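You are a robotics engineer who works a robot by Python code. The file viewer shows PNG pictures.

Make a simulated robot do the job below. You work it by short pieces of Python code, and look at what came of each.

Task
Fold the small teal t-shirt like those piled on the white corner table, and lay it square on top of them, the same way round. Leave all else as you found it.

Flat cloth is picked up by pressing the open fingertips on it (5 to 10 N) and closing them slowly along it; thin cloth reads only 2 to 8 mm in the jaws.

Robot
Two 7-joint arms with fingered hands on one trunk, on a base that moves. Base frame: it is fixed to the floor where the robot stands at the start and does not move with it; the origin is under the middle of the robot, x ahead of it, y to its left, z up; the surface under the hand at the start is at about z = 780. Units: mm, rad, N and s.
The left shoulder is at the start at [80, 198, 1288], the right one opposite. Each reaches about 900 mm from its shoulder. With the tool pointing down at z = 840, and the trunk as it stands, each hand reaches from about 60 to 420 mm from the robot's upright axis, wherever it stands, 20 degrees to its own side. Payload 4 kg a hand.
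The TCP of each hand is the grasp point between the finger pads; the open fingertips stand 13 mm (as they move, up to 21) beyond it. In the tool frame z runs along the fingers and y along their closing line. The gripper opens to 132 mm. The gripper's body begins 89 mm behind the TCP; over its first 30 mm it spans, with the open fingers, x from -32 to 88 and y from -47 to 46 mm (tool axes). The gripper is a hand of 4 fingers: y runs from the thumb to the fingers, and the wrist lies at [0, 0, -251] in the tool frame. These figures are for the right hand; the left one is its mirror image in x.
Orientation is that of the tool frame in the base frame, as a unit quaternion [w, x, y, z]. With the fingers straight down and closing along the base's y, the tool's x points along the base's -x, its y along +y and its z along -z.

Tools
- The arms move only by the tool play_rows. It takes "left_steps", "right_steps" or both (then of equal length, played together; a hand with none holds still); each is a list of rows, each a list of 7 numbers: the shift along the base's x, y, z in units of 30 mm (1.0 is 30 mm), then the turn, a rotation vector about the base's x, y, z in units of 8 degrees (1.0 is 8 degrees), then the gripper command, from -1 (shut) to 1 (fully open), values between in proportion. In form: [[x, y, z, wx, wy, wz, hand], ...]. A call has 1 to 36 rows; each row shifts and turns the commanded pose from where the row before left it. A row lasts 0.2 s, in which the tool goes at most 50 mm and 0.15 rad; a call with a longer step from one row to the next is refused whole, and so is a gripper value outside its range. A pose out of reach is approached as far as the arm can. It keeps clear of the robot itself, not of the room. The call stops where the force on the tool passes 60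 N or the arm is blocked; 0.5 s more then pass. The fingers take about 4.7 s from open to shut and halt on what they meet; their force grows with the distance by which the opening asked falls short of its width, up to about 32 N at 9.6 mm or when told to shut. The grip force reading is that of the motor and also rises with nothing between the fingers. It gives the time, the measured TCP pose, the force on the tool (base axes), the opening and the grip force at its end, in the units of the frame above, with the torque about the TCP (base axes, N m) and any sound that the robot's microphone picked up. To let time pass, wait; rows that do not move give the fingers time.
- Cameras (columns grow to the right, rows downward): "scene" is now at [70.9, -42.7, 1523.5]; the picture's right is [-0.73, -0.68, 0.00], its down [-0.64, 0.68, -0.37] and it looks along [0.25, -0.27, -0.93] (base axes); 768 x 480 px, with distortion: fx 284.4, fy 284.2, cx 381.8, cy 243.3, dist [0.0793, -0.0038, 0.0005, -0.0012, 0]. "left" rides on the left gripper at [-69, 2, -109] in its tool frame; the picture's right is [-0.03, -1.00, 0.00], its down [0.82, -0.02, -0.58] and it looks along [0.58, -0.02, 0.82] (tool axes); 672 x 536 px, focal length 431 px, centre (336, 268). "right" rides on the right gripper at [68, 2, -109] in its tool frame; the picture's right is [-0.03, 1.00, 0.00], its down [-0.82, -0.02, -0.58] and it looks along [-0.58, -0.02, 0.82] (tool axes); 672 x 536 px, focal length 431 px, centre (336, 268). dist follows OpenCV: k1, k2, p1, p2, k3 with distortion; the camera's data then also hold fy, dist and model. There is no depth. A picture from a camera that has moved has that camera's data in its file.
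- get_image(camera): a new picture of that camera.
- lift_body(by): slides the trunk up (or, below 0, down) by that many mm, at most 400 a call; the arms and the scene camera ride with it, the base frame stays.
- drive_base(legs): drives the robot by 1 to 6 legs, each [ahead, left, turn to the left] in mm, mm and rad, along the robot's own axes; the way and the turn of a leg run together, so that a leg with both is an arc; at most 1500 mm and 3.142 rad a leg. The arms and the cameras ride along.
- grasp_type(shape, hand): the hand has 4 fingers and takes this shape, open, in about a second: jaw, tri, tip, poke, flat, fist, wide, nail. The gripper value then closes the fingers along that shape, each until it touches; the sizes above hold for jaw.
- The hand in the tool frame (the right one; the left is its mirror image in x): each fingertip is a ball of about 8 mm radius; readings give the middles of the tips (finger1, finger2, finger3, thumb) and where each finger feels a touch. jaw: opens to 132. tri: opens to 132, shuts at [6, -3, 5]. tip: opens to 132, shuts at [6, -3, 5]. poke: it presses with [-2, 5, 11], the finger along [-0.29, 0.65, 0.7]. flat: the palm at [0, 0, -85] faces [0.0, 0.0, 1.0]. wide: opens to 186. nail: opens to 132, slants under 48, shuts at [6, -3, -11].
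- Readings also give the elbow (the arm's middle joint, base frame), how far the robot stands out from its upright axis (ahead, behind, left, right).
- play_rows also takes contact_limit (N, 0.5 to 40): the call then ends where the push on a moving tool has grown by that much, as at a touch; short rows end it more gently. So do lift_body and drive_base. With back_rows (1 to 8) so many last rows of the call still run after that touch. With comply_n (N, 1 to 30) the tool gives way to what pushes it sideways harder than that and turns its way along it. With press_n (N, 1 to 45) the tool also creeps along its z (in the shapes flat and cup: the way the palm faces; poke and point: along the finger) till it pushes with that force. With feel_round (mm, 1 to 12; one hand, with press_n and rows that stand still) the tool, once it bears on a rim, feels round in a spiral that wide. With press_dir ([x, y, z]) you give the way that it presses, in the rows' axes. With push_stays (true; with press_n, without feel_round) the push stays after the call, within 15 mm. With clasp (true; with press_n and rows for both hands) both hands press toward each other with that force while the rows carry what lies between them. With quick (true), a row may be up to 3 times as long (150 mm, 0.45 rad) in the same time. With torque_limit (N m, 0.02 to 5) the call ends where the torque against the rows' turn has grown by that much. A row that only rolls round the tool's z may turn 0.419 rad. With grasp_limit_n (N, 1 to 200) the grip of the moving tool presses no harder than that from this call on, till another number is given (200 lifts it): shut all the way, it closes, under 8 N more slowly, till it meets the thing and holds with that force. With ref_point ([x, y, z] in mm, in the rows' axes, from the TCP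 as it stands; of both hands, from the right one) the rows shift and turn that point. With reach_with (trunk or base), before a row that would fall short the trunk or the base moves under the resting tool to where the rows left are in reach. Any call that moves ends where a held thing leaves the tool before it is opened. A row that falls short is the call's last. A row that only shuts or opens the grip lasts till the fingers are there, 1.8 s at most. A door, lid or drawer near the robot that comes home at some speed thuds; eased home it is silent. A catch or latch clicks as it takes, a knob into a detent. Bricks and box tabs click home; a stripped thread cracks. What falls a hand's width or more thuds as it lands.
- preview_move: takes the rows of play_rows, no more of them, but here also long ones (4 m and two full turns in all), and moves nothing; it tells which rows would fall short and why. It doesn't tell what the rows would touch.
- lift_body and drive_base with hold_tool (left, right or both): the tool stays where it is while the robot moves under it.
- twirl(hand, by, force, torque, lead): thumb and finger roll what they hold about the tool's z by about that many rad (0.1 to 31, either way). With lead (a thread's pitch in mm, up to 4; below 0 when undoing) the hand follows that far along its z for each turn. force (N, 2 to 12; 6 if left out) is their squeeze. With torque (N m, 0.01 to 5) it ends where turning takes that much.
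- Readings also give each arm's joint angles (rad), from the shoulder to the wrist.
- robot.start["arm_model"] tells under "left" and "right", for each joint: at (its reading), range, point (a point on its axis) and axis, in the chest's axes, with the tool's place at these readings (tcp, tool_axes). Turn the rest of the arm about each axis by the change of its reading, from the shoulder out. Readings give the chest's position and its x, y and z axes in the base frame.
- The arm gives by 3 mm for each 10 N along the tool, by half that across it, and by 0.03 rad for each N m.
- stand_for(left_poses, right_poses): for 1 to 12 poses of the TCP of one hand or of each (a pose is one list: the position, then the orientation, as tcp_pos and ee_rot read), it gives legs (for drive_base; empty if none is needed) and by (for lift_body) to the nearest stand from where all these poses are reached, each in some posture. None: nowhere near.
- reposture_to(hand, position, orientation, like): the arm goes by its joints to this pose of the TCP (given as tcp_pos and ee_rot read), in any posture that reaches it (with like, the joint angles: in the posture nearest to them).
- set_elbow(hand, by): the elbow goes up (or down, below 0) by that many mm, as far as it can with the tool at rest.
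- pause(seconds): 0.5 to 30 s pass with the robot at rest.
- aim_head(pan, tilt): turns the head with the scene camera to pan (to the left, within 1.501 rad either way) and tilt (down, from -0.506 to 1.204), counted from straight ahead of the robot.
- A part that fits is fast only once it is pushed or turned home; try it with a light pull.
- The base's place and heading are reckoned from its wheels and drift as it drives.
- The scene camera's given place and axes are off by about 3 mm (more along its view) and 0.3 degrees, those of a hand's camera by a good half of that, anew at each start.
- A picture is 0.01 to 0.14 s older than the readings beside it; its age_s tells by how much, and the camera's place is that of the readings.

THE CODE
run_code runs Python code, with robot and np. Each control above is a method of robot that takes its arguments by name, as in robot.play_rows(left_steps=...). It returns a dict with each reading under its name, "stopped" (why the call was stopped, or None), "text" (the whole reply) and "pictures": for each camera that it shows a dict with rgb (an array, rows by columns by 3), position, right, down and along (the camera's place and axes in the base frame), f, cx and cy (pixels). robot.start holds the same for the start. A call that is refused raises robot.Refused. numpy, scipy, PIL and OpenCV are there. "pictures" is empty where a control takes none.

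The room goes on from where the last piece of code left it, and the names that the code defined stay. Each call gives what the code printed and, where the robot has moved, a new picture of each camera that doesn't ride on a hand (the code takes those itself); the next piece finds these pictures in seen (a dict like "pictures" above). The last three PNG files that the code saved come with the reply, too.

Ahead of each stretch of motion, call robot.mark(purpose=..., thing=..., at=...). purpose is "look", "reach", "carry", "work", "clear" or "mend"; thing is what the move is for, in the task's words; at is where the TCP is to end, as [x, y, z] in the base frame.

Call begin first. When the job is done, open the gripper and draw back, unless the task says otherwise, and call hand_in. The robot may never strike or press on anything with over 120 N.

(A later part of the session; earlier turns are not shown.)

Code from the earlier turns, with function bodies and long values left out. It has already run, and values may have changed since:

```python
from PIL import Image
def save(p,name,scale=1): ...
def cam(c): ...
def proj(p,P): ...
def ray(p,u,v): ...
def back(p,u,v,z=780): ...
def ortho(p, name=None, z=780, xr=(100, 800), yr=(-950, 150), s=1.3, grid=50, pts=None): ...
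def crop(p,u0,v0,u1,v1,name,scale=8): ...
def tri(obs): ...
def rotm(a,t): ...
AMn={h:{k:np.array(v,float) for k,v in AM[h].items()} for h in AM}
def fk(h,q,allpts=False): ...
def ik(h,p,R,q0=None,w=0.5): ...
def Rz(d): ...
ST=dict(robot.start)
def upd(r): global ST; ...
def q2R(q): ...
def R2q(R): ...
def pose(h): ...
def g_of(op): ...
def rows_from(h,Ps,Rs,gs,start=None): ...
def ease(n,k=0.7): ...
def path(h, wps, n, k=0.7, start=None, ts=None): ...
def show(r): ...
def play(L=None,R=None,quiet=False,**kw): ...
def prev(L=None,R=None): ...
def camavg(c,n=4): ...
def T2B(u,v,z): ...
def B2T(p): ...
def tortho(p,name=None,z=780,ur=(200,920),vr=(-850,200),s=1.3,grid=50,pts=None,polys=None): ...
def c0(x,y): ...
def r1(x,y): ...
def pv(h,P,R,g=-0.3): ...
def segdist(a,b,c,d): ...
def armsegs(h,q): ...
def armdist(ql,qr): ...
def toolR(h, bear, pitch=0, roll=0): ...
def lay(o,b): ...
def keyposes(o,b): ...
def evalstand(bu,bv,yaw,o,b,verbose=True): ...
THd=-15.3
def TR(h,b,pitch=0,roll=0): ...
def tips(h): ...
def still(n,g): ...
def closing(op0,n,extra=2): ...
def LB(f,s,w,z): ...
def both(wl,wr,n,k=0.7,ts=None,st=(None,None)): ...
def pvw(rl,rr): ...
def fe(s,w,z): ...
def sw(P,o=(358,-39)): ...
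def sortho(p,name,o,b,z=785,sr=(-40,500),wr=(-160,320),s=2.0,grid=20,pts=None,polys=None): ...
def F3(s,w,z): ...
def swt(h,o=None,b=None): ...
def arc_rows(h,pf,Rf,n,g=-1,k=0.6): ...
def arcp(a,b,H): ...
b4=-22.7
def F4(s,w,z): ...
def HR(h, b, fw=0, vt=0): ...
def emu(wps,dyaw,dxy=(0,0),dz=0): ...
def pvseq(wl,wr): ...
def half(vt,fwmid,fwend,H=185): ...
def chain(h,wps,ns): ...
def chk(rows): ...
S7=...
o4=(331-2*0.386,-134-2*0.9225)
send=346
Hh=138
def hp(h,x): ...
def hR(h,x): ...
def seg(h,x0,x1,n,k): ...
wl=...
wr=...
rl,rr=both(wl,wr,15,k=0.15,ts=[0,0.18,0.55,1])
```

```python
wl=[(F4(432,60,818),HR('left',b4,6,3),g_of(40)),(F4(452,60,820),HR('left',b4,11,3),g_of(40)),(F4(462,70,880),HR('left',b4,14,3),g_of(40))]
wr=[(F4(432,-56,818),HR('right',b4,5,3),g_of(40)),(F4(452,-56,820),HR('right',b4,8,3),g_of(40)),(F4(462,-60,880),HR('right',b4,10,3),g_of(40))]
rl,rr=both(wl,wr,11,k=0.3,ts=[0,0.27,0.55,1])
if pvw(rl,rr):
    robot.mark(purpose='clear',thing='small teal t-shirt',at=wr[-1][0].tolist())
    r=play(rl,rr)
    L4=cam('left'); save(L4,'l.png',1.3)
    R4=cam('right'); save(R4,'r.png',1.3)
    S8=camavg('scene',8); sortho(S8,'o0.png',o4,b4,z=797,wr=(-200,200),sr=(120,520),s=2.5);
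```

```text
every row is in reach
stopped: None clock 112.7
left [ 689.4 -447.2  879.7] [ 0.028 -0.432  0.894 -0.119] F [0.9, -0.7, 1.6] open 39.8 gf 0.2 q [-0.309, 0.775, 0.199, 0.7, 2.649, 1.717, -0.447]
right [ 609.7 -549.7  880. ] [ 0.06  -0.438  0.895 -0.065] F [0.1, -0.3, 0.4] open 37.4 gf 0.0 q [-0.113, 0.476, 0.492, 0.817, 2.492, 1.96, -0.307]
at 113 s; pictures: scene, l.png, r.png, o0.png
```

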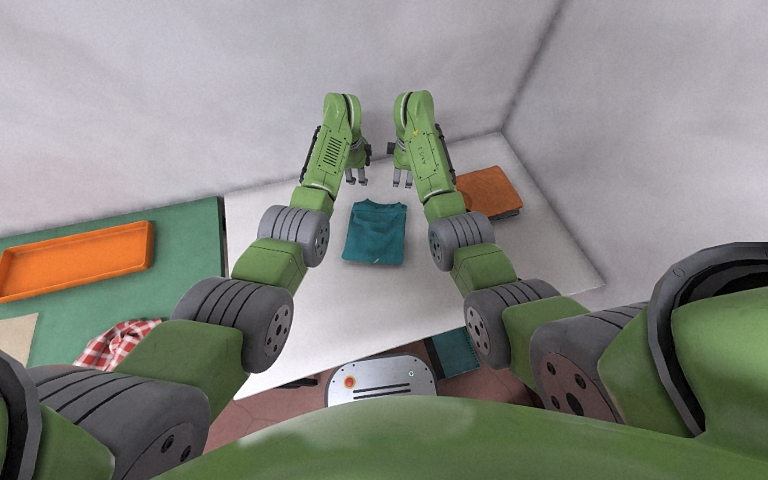

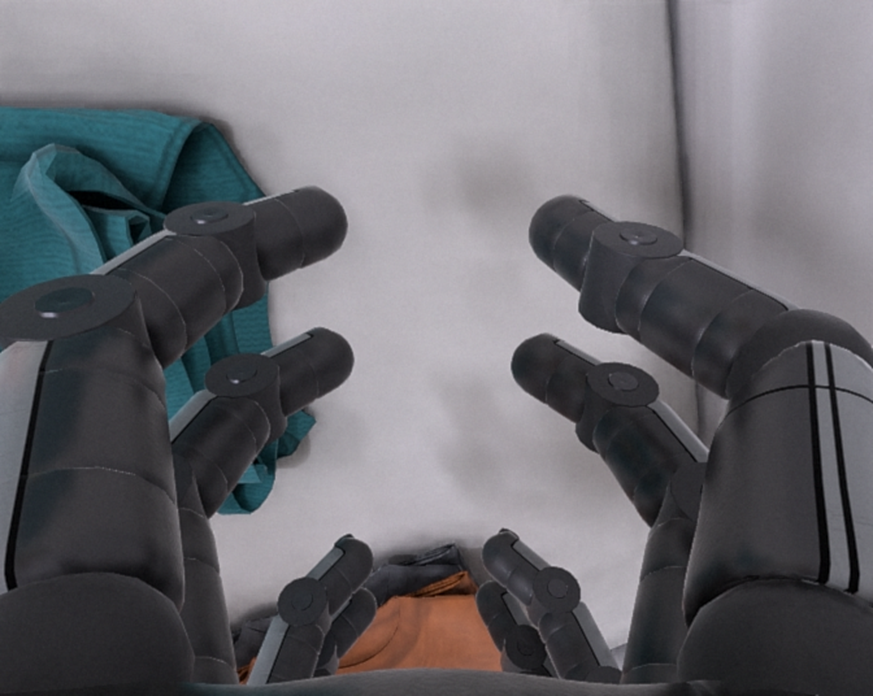

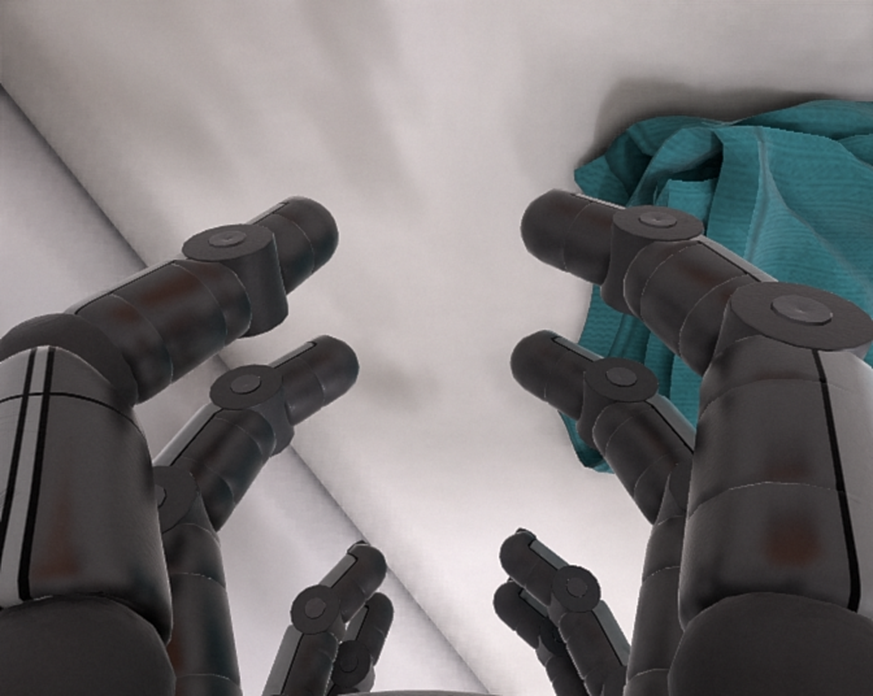

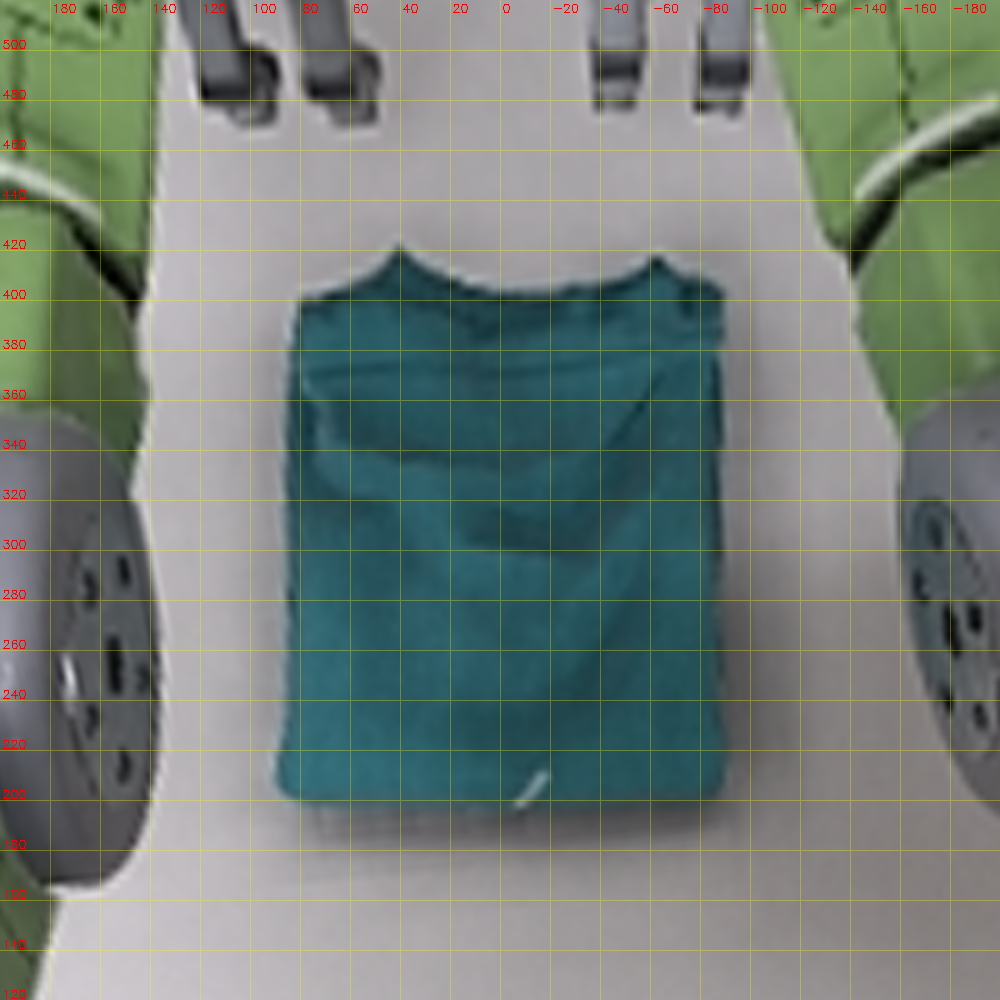

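```python
tortho(S7,'o0.png',z=814,ur=(480,900),vr=(-860,-380),s=2.2,grid=20);
def HRt(h,b,fw=0,vt=0):  # same as HR, in table axes
    return Rz(-THd)@HR(h,b,fw,vt)
def ikbest(h,p,R):
    best=None
    for q1 in ([0,0.6,0.4,0.6,2.4,2.1,-0.5],[0,0,0.9,1.0,2.2,2.4,-0.5]):
        q0=np.array(q1,float); sh=AMn[h]['point'][0]; a=np.arctan2(p[1]-sh[1],p[0]-sh[0]); q0[0]=a if h=='left' else -a
        q,e=ik(h,p,R,q0,0.3)
        if best is None or e<best[1]: best=(q,e)
        if e<1: break
    return best
def baseclear(u,v,yaw):
    M=Rz(yaw)[:2,:2]; C=[np.array([u,v])+M@np.array(c) for c in [(100,100),(100,-100),(-100,-100),(-100,100)]]
    def dist(P):
        d=M.T@(np.array(P)-[u,v]); return np.linalg.norm(np.maximum(np.abs(d)-100,0))-138
    pan=min(dist((x,-407)) for x in np.linspace(160,400,25)); leg=dist((312,130)); ped=min(dist((x,-451)) for x in (-107,-150,-200))
    col=275-max(u+(M@np.array(c))[0] for c in [(-55,150),(-55,-150),(-280,150),(-280,-150)])
    return np.round([pan,leg,ped,col])
for (bu,bv,yaw) in [(180,-110,-45),(170,-110,-55),(150,-115,-62),(200,-112,-35)]:
    print((bu,bv,yaw),baseclear(bu,bv,yaw))
    for cz in (1316,1230):
        for nm,v,z,fl,fr in [('start',-490,1030,20,10),('end',-695,838,15,0),('end',-695,838,22,5),('stroke',-735,838,32,15)]:
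            M=Rz(-yaw); out=[]
            qs=[]
            for h,u,fw in (('left',692,fl),('right',582,fr)):
                q,e=ikbest(h,M@(np.array([u,v,z])-[bu,bv,cz]),M@HRt(h,-90,fw,-3 if h=='left' else 12)); out.append(e); qs.append(q)
            print('  ',cz,nm,fl,fr,np.round(out),'dist',round(armdist(*qs)))
```

```text
(180, -110, -45) [ 18.  25. 206.  28.]
   1316 start 20 10 [0. 0.] dist 127
   1316 end 15 0 [60.  0.] dist 122
   1316 end 22 5 [54.  0.] dist 113
   1316 stroke 32 15 [78.  0.] dist 98
   1230 start 20 10 [0. 0.] dist 127
   1230 end 15 0 [38.  0.] dist 123
   1230 end 22 5 [26.  0.] dist 119
   1230 stroke 32 15 [54.  0.] dist 105
(170, -110, -55) [ 20.  17. 185.  14.]
   1316 start 20 10 [0. 0.] dist 127
   1316 end 15 0 [35. 21.] dist 125
   1316 end 22 5 [33.  8.] dist 118
   1316 stroke 32 15 [63.  9.] dist 102
   1230 start 20 10 [0. 0.] dist 127
   1230 end 15 0 [12.  0.] dist 125
   1230 end 22 5 [4. 0.] dist 127
   1230 stroke 32 15 [38.  0.] dist 110
(150, -115, -62) [ 27.  25. 157.  18.]
   1316 start 20 10 [0. 0.] dist 127
   1316 end 15 0 [21. 50.] dist 145
   1316 end 22 5 [25. 38.] dist 138
   1316 stroke 32 15 [59. 39.] dist 121
   1230 start 20 10 [0. 0.] dist 127
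   1230 end 15 0 [ 0. 27.] dist 145
   1230 end 22 5 [ 0. 17.] dist 140
   1230 stroke 32 15 [33. 18.] dist 123
(200, -112, -35) [ 18.  24. 216.  34.]
   1316 start 20 10 [0. 0.] dist 127
   1316 end 15 0 [81.  0.] dist 129
   1316 end 22 5 [72.  0.] dist 117
   1316 stroke 32 15 [93.  0.] dist 105
   1230 start 20 10 [0. 2.] dist 126
   1230 end 15 0 [59.  0.] dist 126
   1230 end 22 5 [46.  0.] dist 118
   1230 stroke 32 15 [69.  0.] dist 106
at 113 s; pictures: o0.png
```

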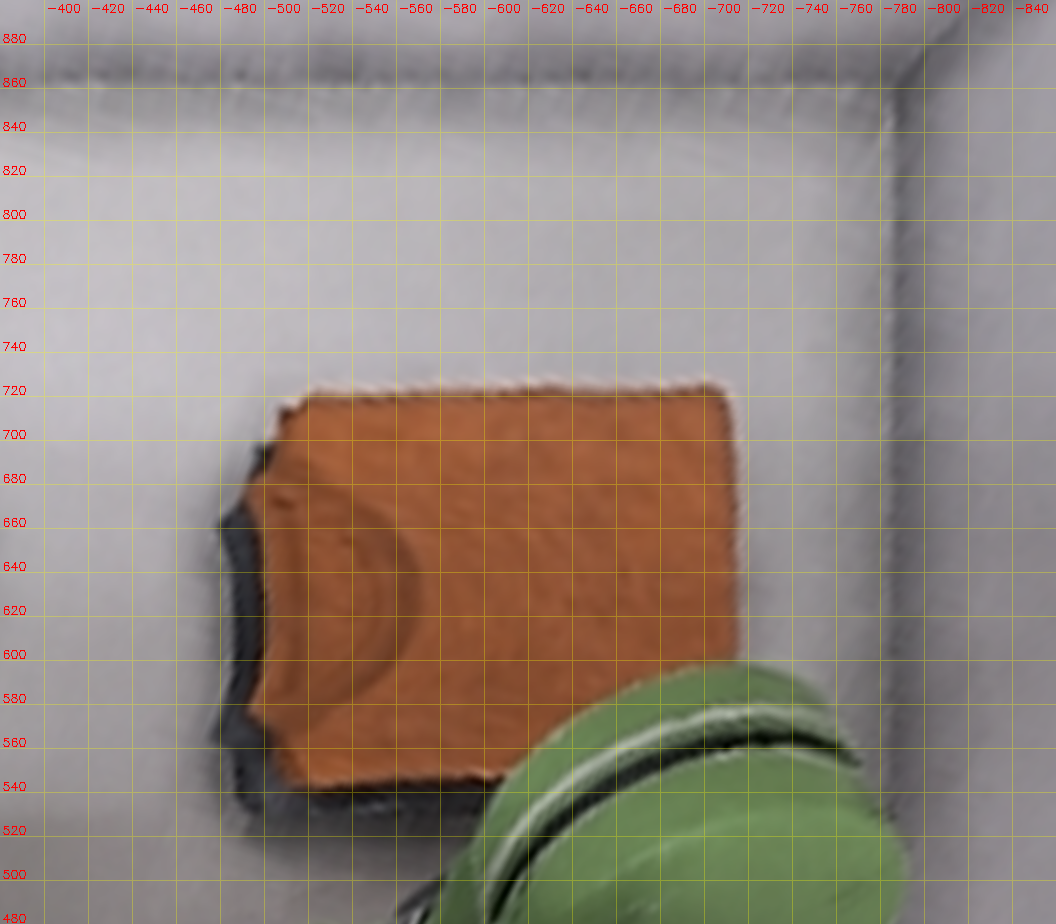

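```python
print('base now',np.round(B2T(np.r_[ST['robot x, y, heading'][:2],0])),baseclear(155,-125,-10))
dxy=T2B(55,-2,0)[:2]
pu=633
seqR=[(F4(215,0,862),HR('right',b4,3,0),g_of(34)),(F4(215,0,798),HR('right',b4,3,0),g_of(34)),
      (F4(260,0,910),HR('right',b4,8,0),-1),(F4(320,0,1025),HR('right',b4,14,0),-1),
      (T2B(pu,-370,1058),HR('right',-60,10,-6),-1),(T2B(pu,-450,1052),HR('right',-90,0,-8),-1),(T2B(pu,-580,945),HR('right',-90,-4,-4),-1),
      (T2B(pu,-697,838),HR('right',-90,-5,0),-1),(T2B(pu,-730,838),HR('right',-90,3,0),-1)]
parkL=(T2B(520,70,905),HR('left',-15,5,0),g_of(40))
er=emu(seqR,0,dxy); el=emu([parkL],0,dxy)
ns=[6,2,3,3,3,3,3,3,2]
rr=chain('right',er,ns); rl=chain('left',el,[6]); rl+=still(len(rr)-len(rl),g_of(40))
pvw(rl,rr)
```

```text
base now [  99. -123.    0.] [ 28.  41. 147. 148.]
right hand would fall short: row 17, 18, 19, 20 (row 17: joint 3, 6 at its end (1 is at the shoulder); short by 29.0 mm and 0.175 rad; another posture of the arm reaches the last pose; with reach_with the robot looks for a place from which the rows are in reach)
at 113 s; pictures: scene
```

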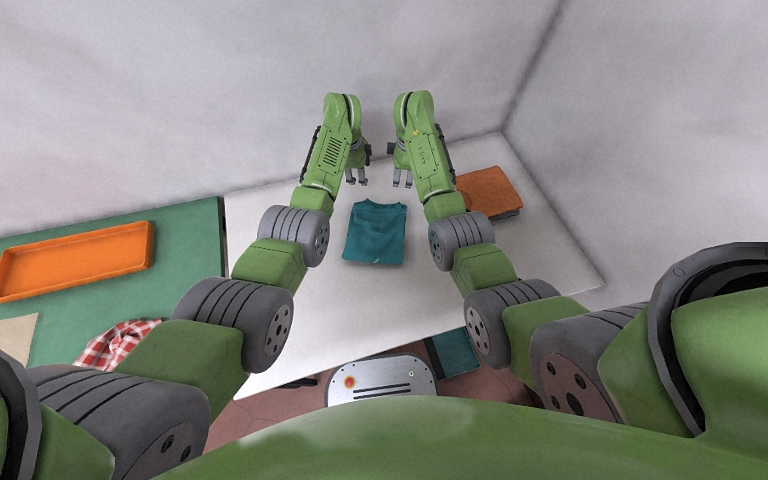

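```python
for vt in (0,-4):
  seqR=[(F4(215,0,862),HR('right',b4,3,0),g_of(34)),(F4(215,0,798),HR('right',b4,3,0),g_of(34)),
      (F4(260,0,910),HR('right',b4,8,0),-1),(F4(330,0,1025),HR('right',b4,14,0),-1),
      (T2B(pu+10,-370,1052),HR('right',-60,14,vt),-1),(T2B(pu,-460,1050),HR('right',-90,10,vt),-1),(T2B(pu,-580,945),HR('right',-90,4,vt/2),-1),(T2B(pu,-650,875),HR('right',-90,2,0),-1)]
  for dz in (0,-70):
    tail=emu([(T2B(pu,-697,838),HR('right',-90,0,0),-1),(T2B(pu,-730,838),HR('right',-90,5,0),-1)],0,(0,0),dz)
    rr=chain('right',seqR+tail,[6,2,3,3,3,3,3,2,2,2]); rl=chain('left',[parkL],[6]); rl+=still(len(rr)-len(rl),g_of(40))
    print(vt,dz); pvw(rl,rr)
```

```text
0 0
right hand would fall short: row 28, 29 (row 28: the arm is stretched; short by 17.0 mm and 0.052 rad; the last pose is in reach with the trunk moved by -50.0 mm; with reach_with the robot looks for a place from which the rows are in reach)
0 -70
every row is in reach
-4 0
right hand would fall short: row 28, 29 (row 28: the arm is stretched; short by 16.0 mm and 0.035 rad; the last pose is in reach with the trunk moved by -50.0 mm; with reach_with the robot looks for a place from which the rows are in reach)
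-4 -70
every row is in reach
at 113 s; pictures: scene
```

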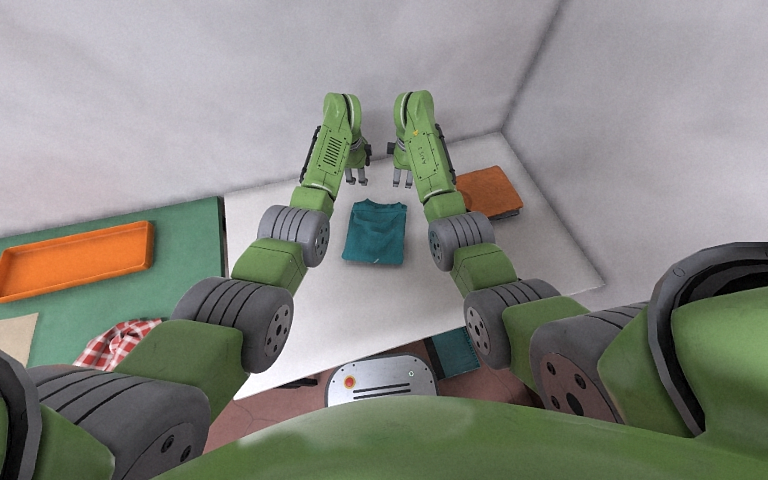

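```python
parkL=(T2B(590,20,905),HR('left',0,3,20),1.0)
rl=path('left',[parkL],15,0.7)
rr=path('right',[(F4(330,-20,880),HR('right',b4,6,1),g_of(36)),(F4(213,0,850),HR('right',b4,3,0),g_of(34))],15,0.7)
if pvw(rl,rr):
    robot.mark(purpose='reach',thing='small teal t-shirt',at=F4(213,0,850).tolist())
    r=play(rl,rr)
    R9=camavg('right'); L9=camavg('left'); save(L9,'l.png',1.5); save(R9,'r.png',1.3)
    sortho(R9,'o2.png',o4,b4,z=795,sr=(120,340),wr=(-120,140),s=4);
```

```text
every row is in reach
stopped: None clock 116.8
left [ 574.8 -136.4  904.8] [-0.122 -0.592  0.786 -0.13 ] F [0.0, -0.5, 1.0] open 131.9 gf 0.0 q [0.305, -0.291, 0.901, 1.429, 2.426, 2.656, -1.084]
right [ 450.8 -348.7  850.8] [ 0.012 -0.439  0.898 -0.027] F [-0.6, -1.9, 0.2] open 33.0 gf 0.1 q [-0.487, -0.229, 0.831, 1.316, 2.199, 2.388, -0.204]
at 117 s; pictures: scene, l.png, r.png, o2.png
```

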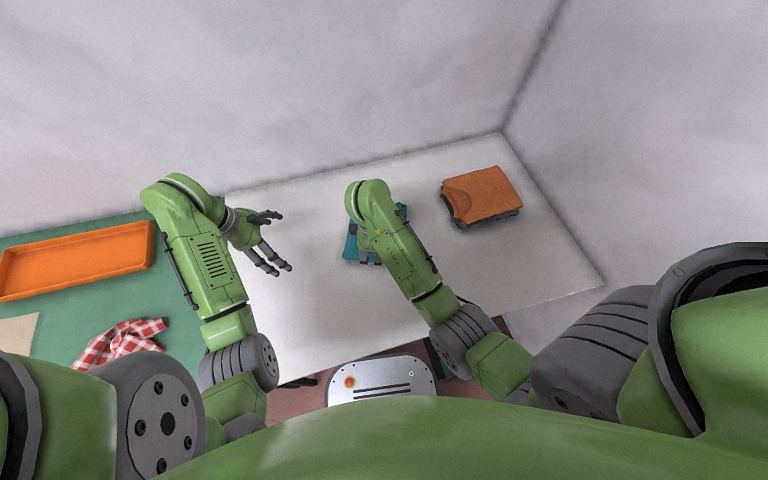

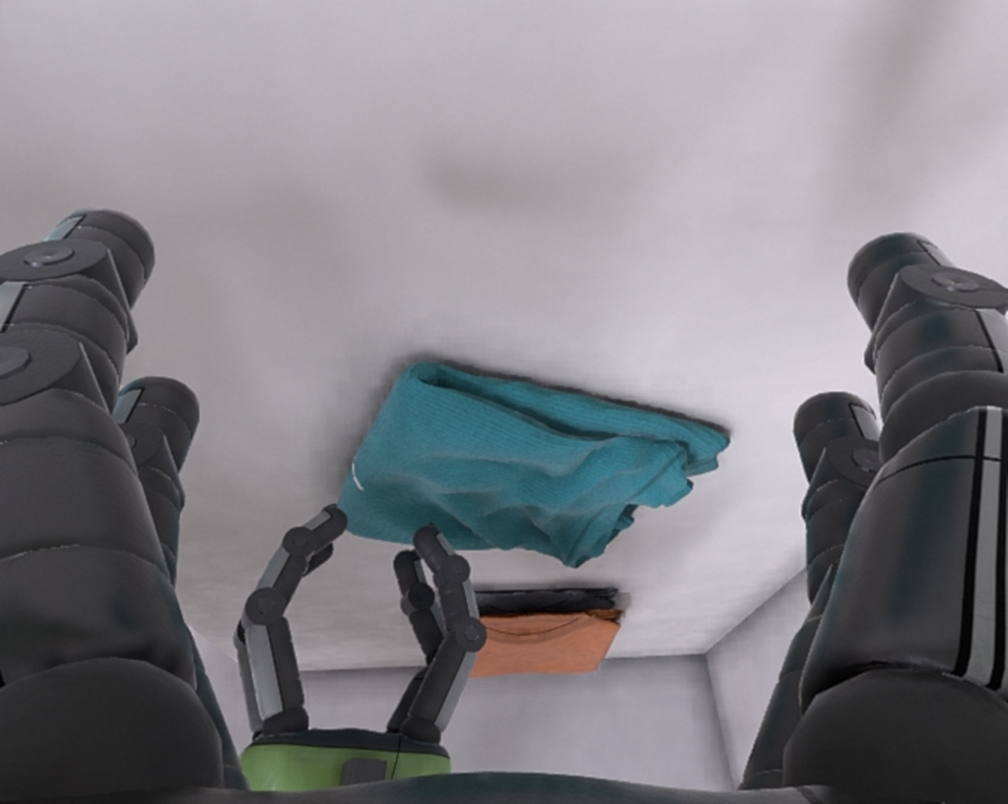

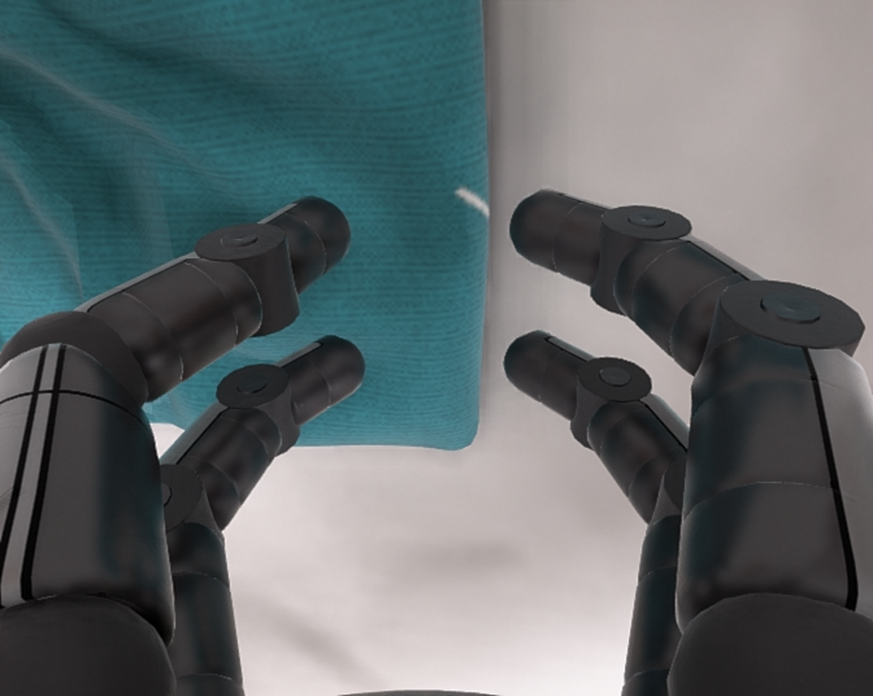

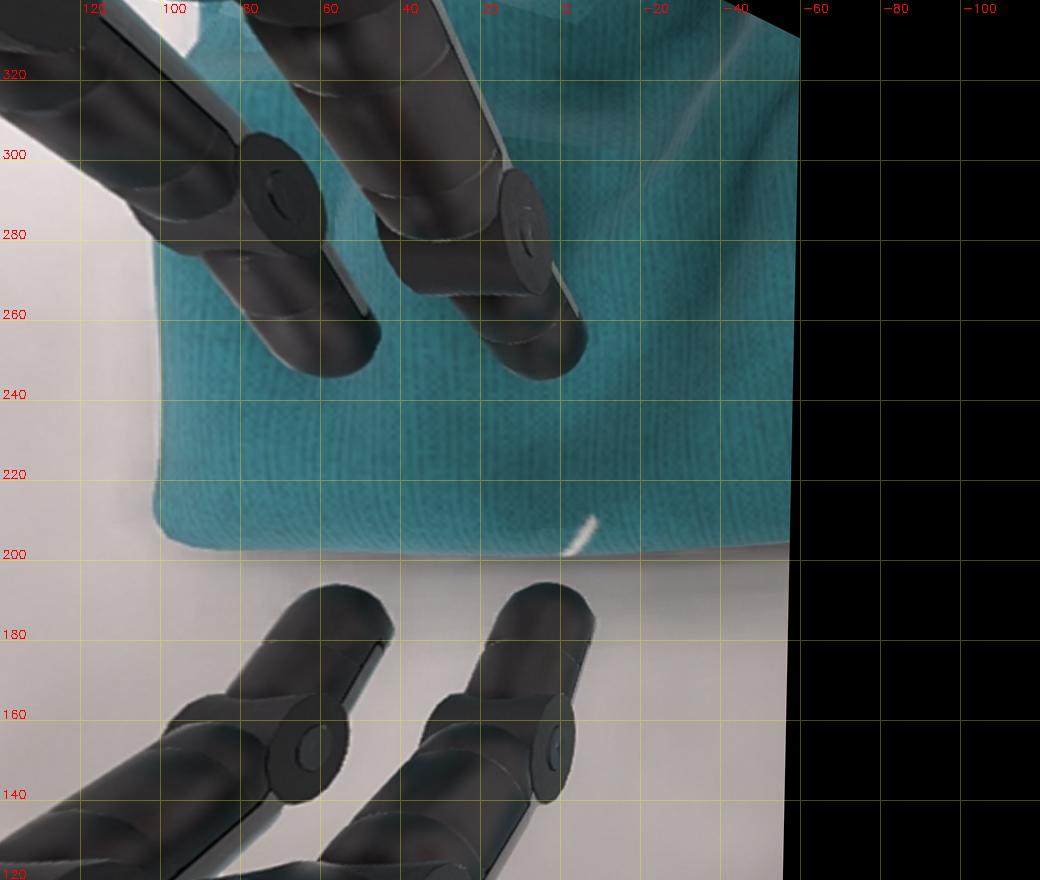

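```python
rr=path('right',[(F4(222,3,803),HR('right',b4,3,0),g_of(34))],7,0.6)
robot.mark(purpose='reach',thing='small teal t-shirt',at=F4(222,3,797).tolist())
r=play(None,rr,quiet=True)
if r['stopped'] is None:
    r=play(None,still(8,g_of(34)),press_n=8); print(swt('right',o4,b4))
    Rp=cam('right'); save(Rp,'r0.png',1.2)
    if r['stopped'] is None and r['right_force'][2]>5:
        robot.mark(purpose='work',thing='small teal t-shirt',at=F4(222,3,797).tolist())
        r=play(None,closing(34,8),press_n=8); print(r['right_fingertips'])
L4=cam('left'); crop(L4,170,200,520,460,'l.png',3)
R4=cam('right'); save(R4,'r.png',1.3)
```

```text
stopped: None clock 120.8
left [ 574.1 -136.4  905.5] [-0.122 -0.592  0.786 -0.13 ] F [0.0, -0.8, 1.3] open 131.9 gf 0.1 q [0.305, -0.291, 0.901, 1.431, 2.424, 2.656, -1.082]
right [ 460.  -352.4  799.5] [ 0.011 -0.438  0.898 -0.025] F [-1.2, -1.8, 7.9] open 35.0 gf 0.0 q [-0.475, -0.14, 0.656, 1.272, 2.344, 2.175, -0.07]
[[198.1 -14.1 793.5]
 [198.   21.8 792.4]
 [247.5  21.5 796.1]
 [248.5 -14.2 795.8]]
stopped: None clock 124.5
left [ 574.4 -136.4  905.3] [-0.122 -0.593  0.785 -0.13 ] F [-0.4, -0.4, 0.6] open 131.9 gf 0.1 q [0.305, -0.293, 0.902, 1.431, 2.424, 2.656, -1.084]
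right [ 460.8 -352.6  798.4] [ 0.013 -0.436  0.9   -0.025] F [0.9, -1.1, 7.3] open 13.9 gf 32.1 q [-0.475, -0.14, 0.653, 1.276, 2.347, 2.168, -0.061]
[[17.7, 7.5, 3.1], [-17.9, 8.2, 2.4], [-18.2, -7.8, 2.3], [18.4, -10.1, 2.7]]
at 125 s; pictures: scene, r0.png, l.png, r.png
```

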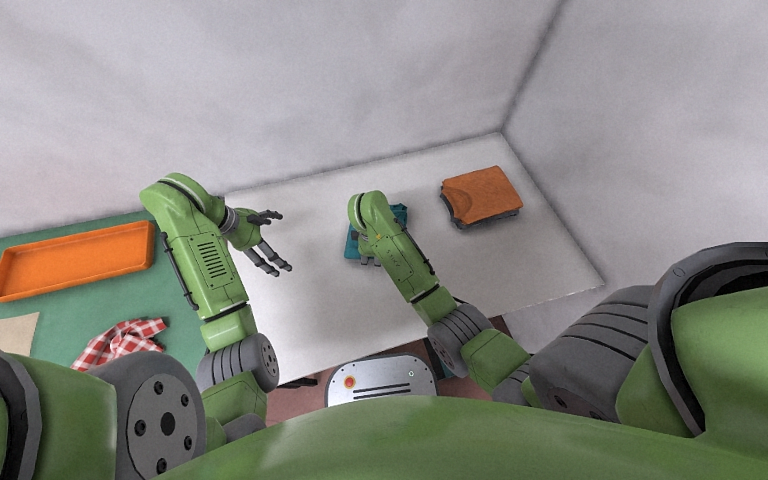

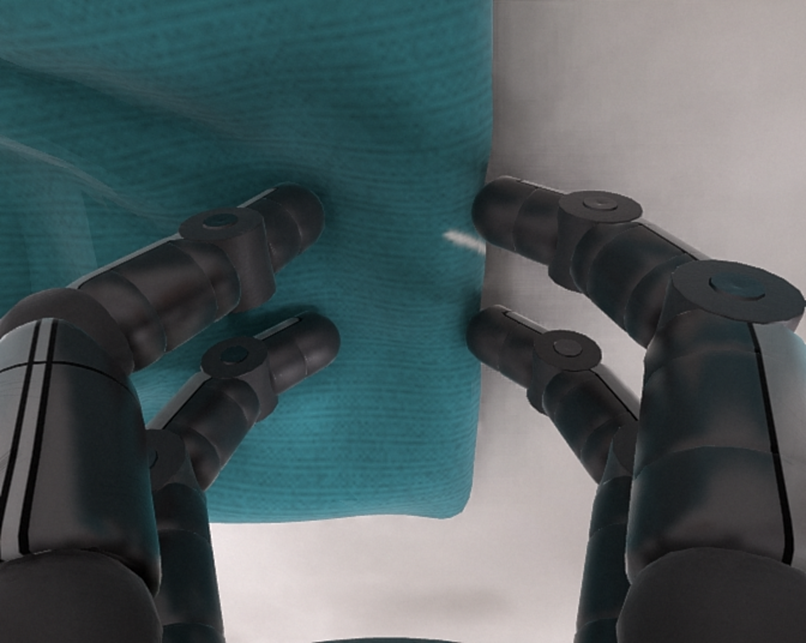

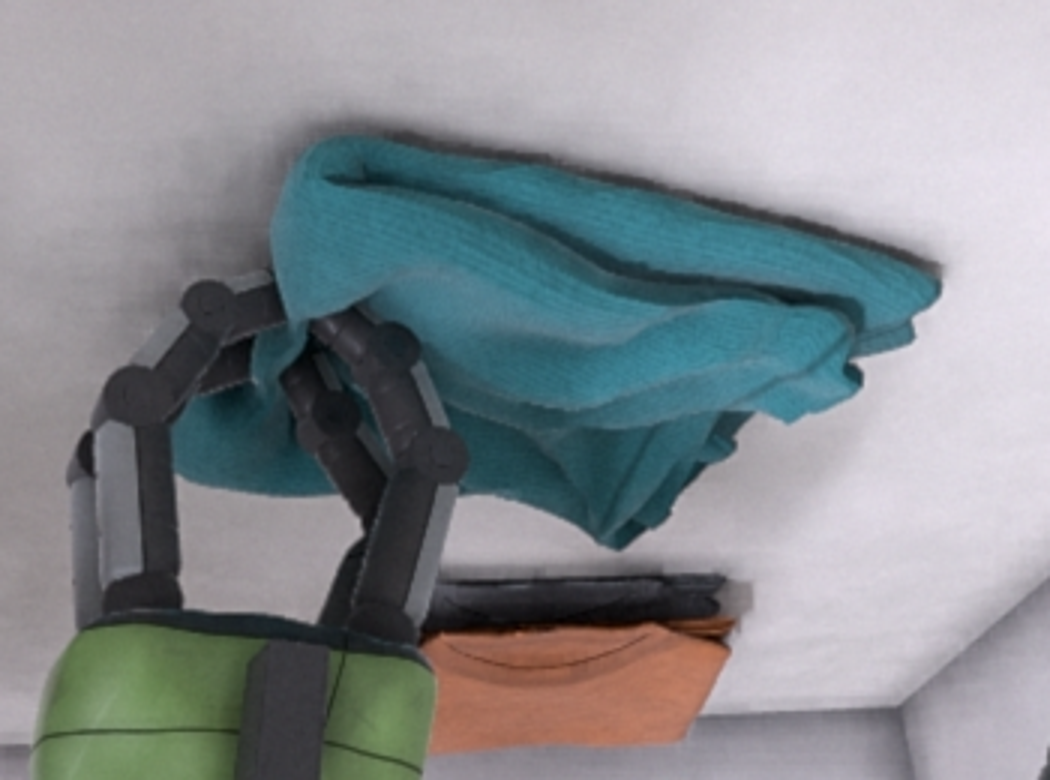

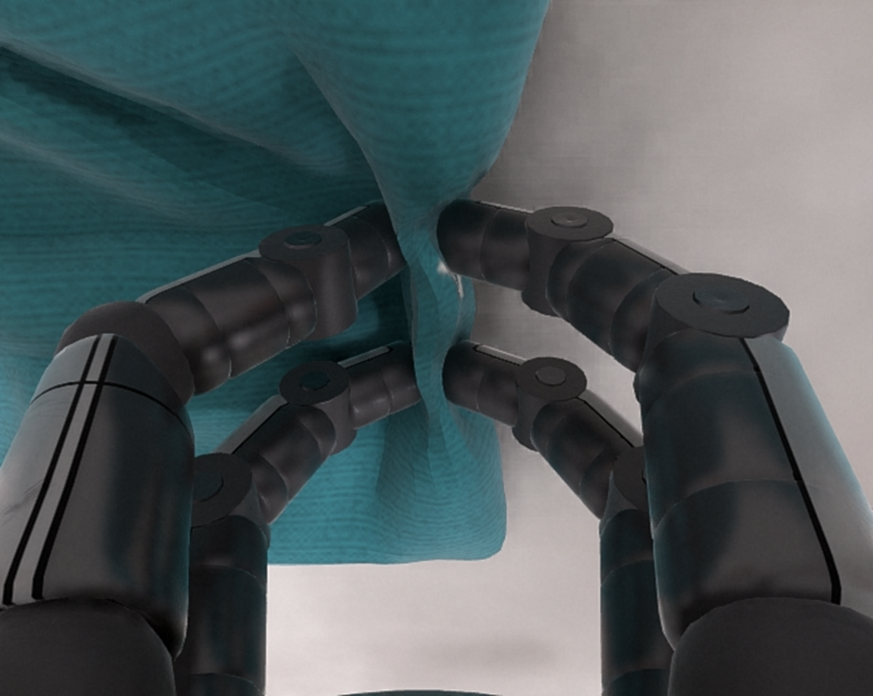

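```python
rr=path('right',[(F4(245,3,890),HR('right',b4,6,0),-1),(F4(325,3,1030),HR('right',b4,13,0),-1)],18,0.8)
if pvw(still(18,1),rr):
    robot.mark(purpose='carry',thing='small teal t-shirt',at=F4(325,3,1030).tolist())
    r=play(None,rr)
    L4=camavg('left',3); Image.fromarray(L4['rgb'][::-1,::-1]).resize((1344,1072),Image.BICUBIC).save('l.png')
    R4=cam('right'); save(R4,'r.png',1.3)
    S=camavg('scene',6); crop(S,280,100,540,300,'c0.png',4)
```

```text
every row is in reach
stopped: None clock 132.2
left [ 574.6 -136.4  905.2] [-0.122 -0.593  0.785 -0.13 ] F [-0.3, -0.1, -0.1] open 131.9 gf 0.1 q [0.307, -0.281, 0.873, 1.452, 2.419, 2.665, -1.089]
right [ 539.  -416.3 1027.1] [ 0.048 -0.437  0.893 -0.1  ] F [-1.1, 0.3, -2.2] open 13.6 gf 31.8 q [-0.386, -0.002, 1.251, 0.927, 1.908, 2.635, -0.557]
at 133 s; pictures: scene, l.png, r.png, c0.png
```

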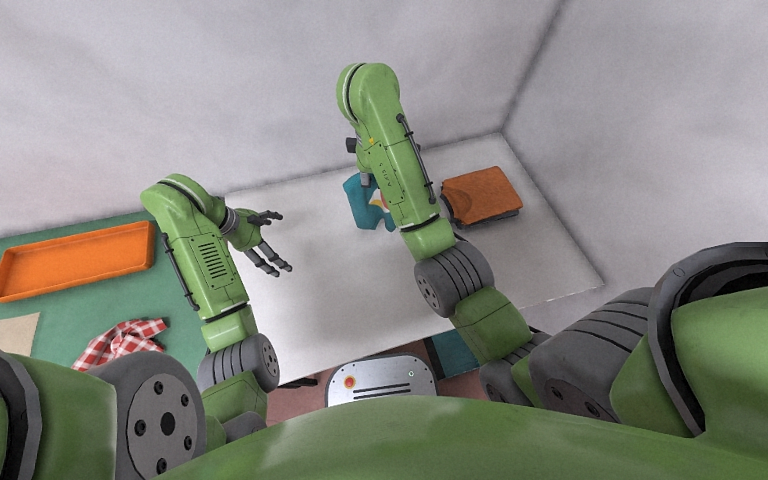

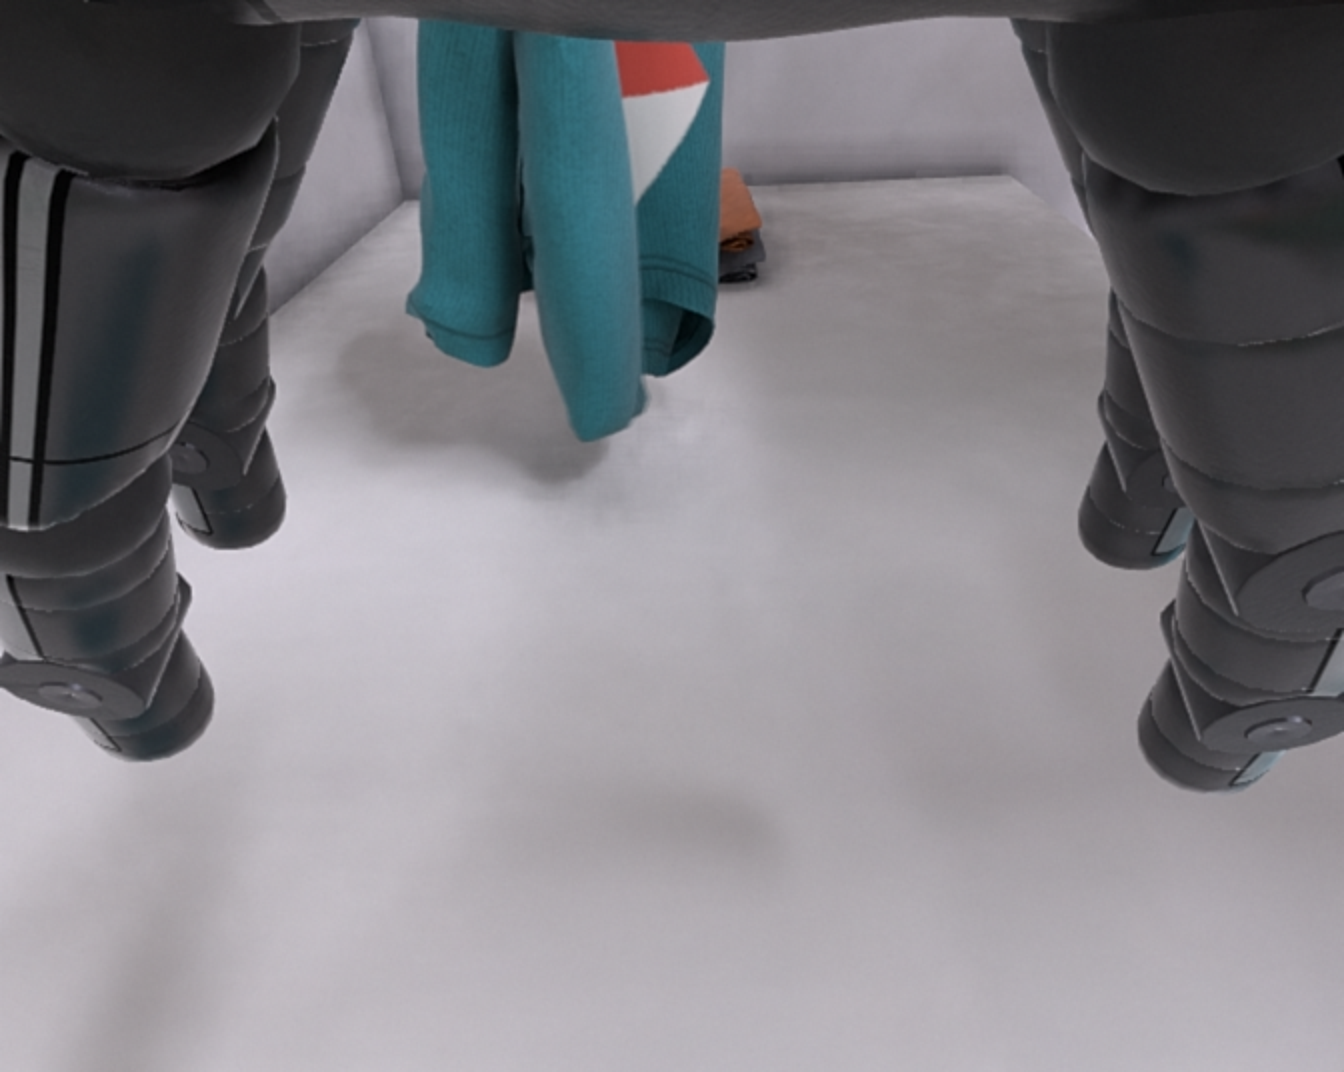

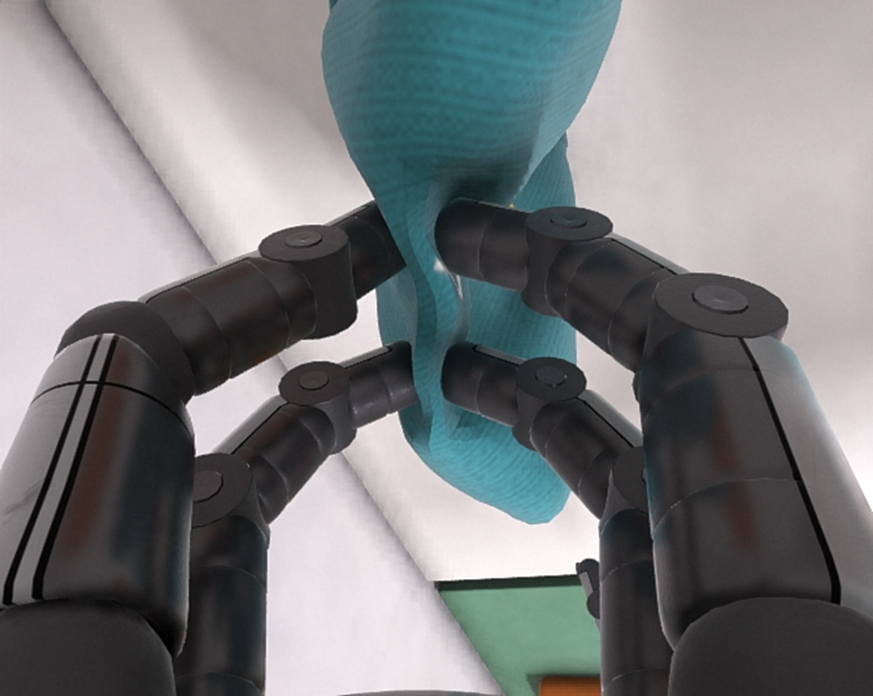

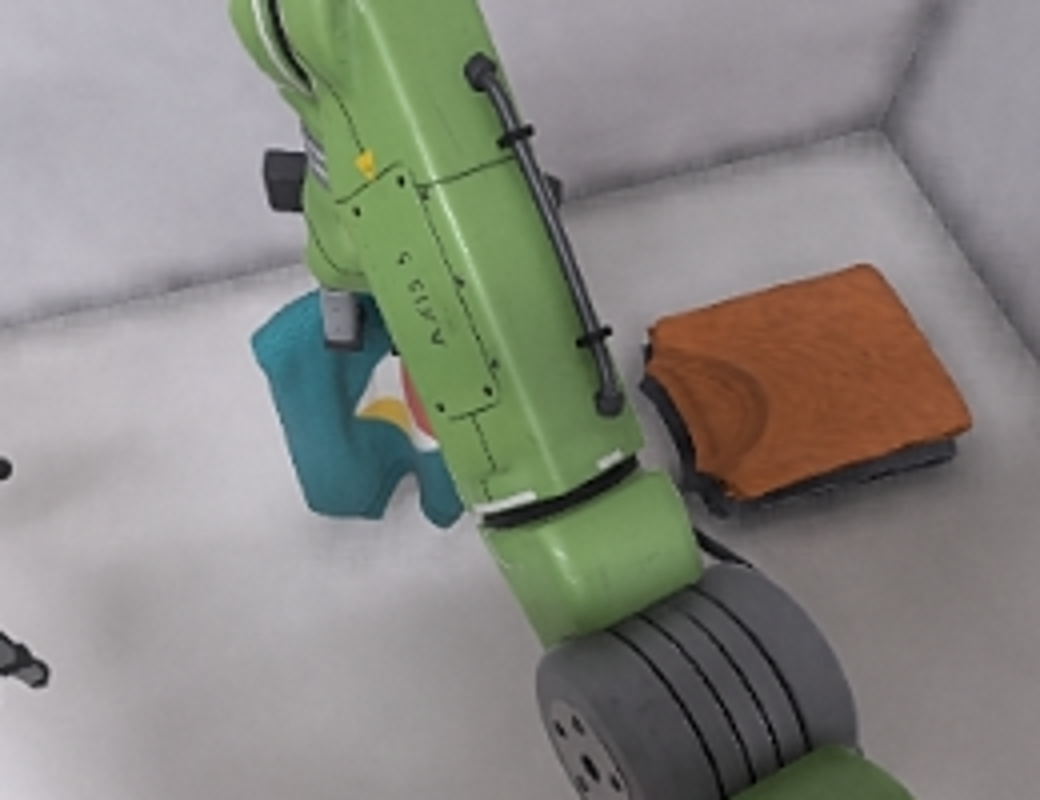

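```python
X,e=tri([(L4,671-295,535-220),(S,280+325/4,100+515/4)]); print(np.round(B2T(X)),e)
rr=path('right',[(T2B(640,-290,1045),HR('right',-55,11,-3),-1),(T2B(pu+3,-320,1040),HR('right',-90,4,-5),-1)],16,0.8); print(chk(rr))
if pvw(still(16,1),rr):
    robot.mark(purpose='carry',thing='small teal t-shirt',at=T2B(pu,-697,838).tolist())
    r=play(None,rr)
    L4=camavg('left',3); Image.fromarray(L4['rgb'][::-1,::-1]).resize((1344,1072),Image.BICUBIC).save('l.png')
    R4=cam('right'); save(R4,'r.png',1.3)
    S=camavg('scene',6); crop(S,280,100,540,300,'c0.png',4)
```

```text
[ 632. -213.  802.] [array([-5.4, -2.9]), array([-0.2, -1.7])]
(np.float64(6.1), np.float64(0.109))
every row is in reach
stopped: None clock 137.0
left [ 574.5 -136.6  905.2] [-0.122 -0.593  0.785 -0.13 ] F [-0.8, 0.4, -0.7] open 131.9 gf 0.1 q [0.307, -0.262, 0.831, 1.48, 2.407, 2.681, -1.1]
right [ 529.1 -476.6 1040.3] [-0.048  0.135  0.989 -0.03 ] F [0.9, 0.4, -1.4] open 12.9 gf 31.8 q [-0.23, 0.312, 1.319, 0.344, 1.752, 2.88, 0.284]
at 138 s; pictures: scene, l.png, r.png, c0.png
```

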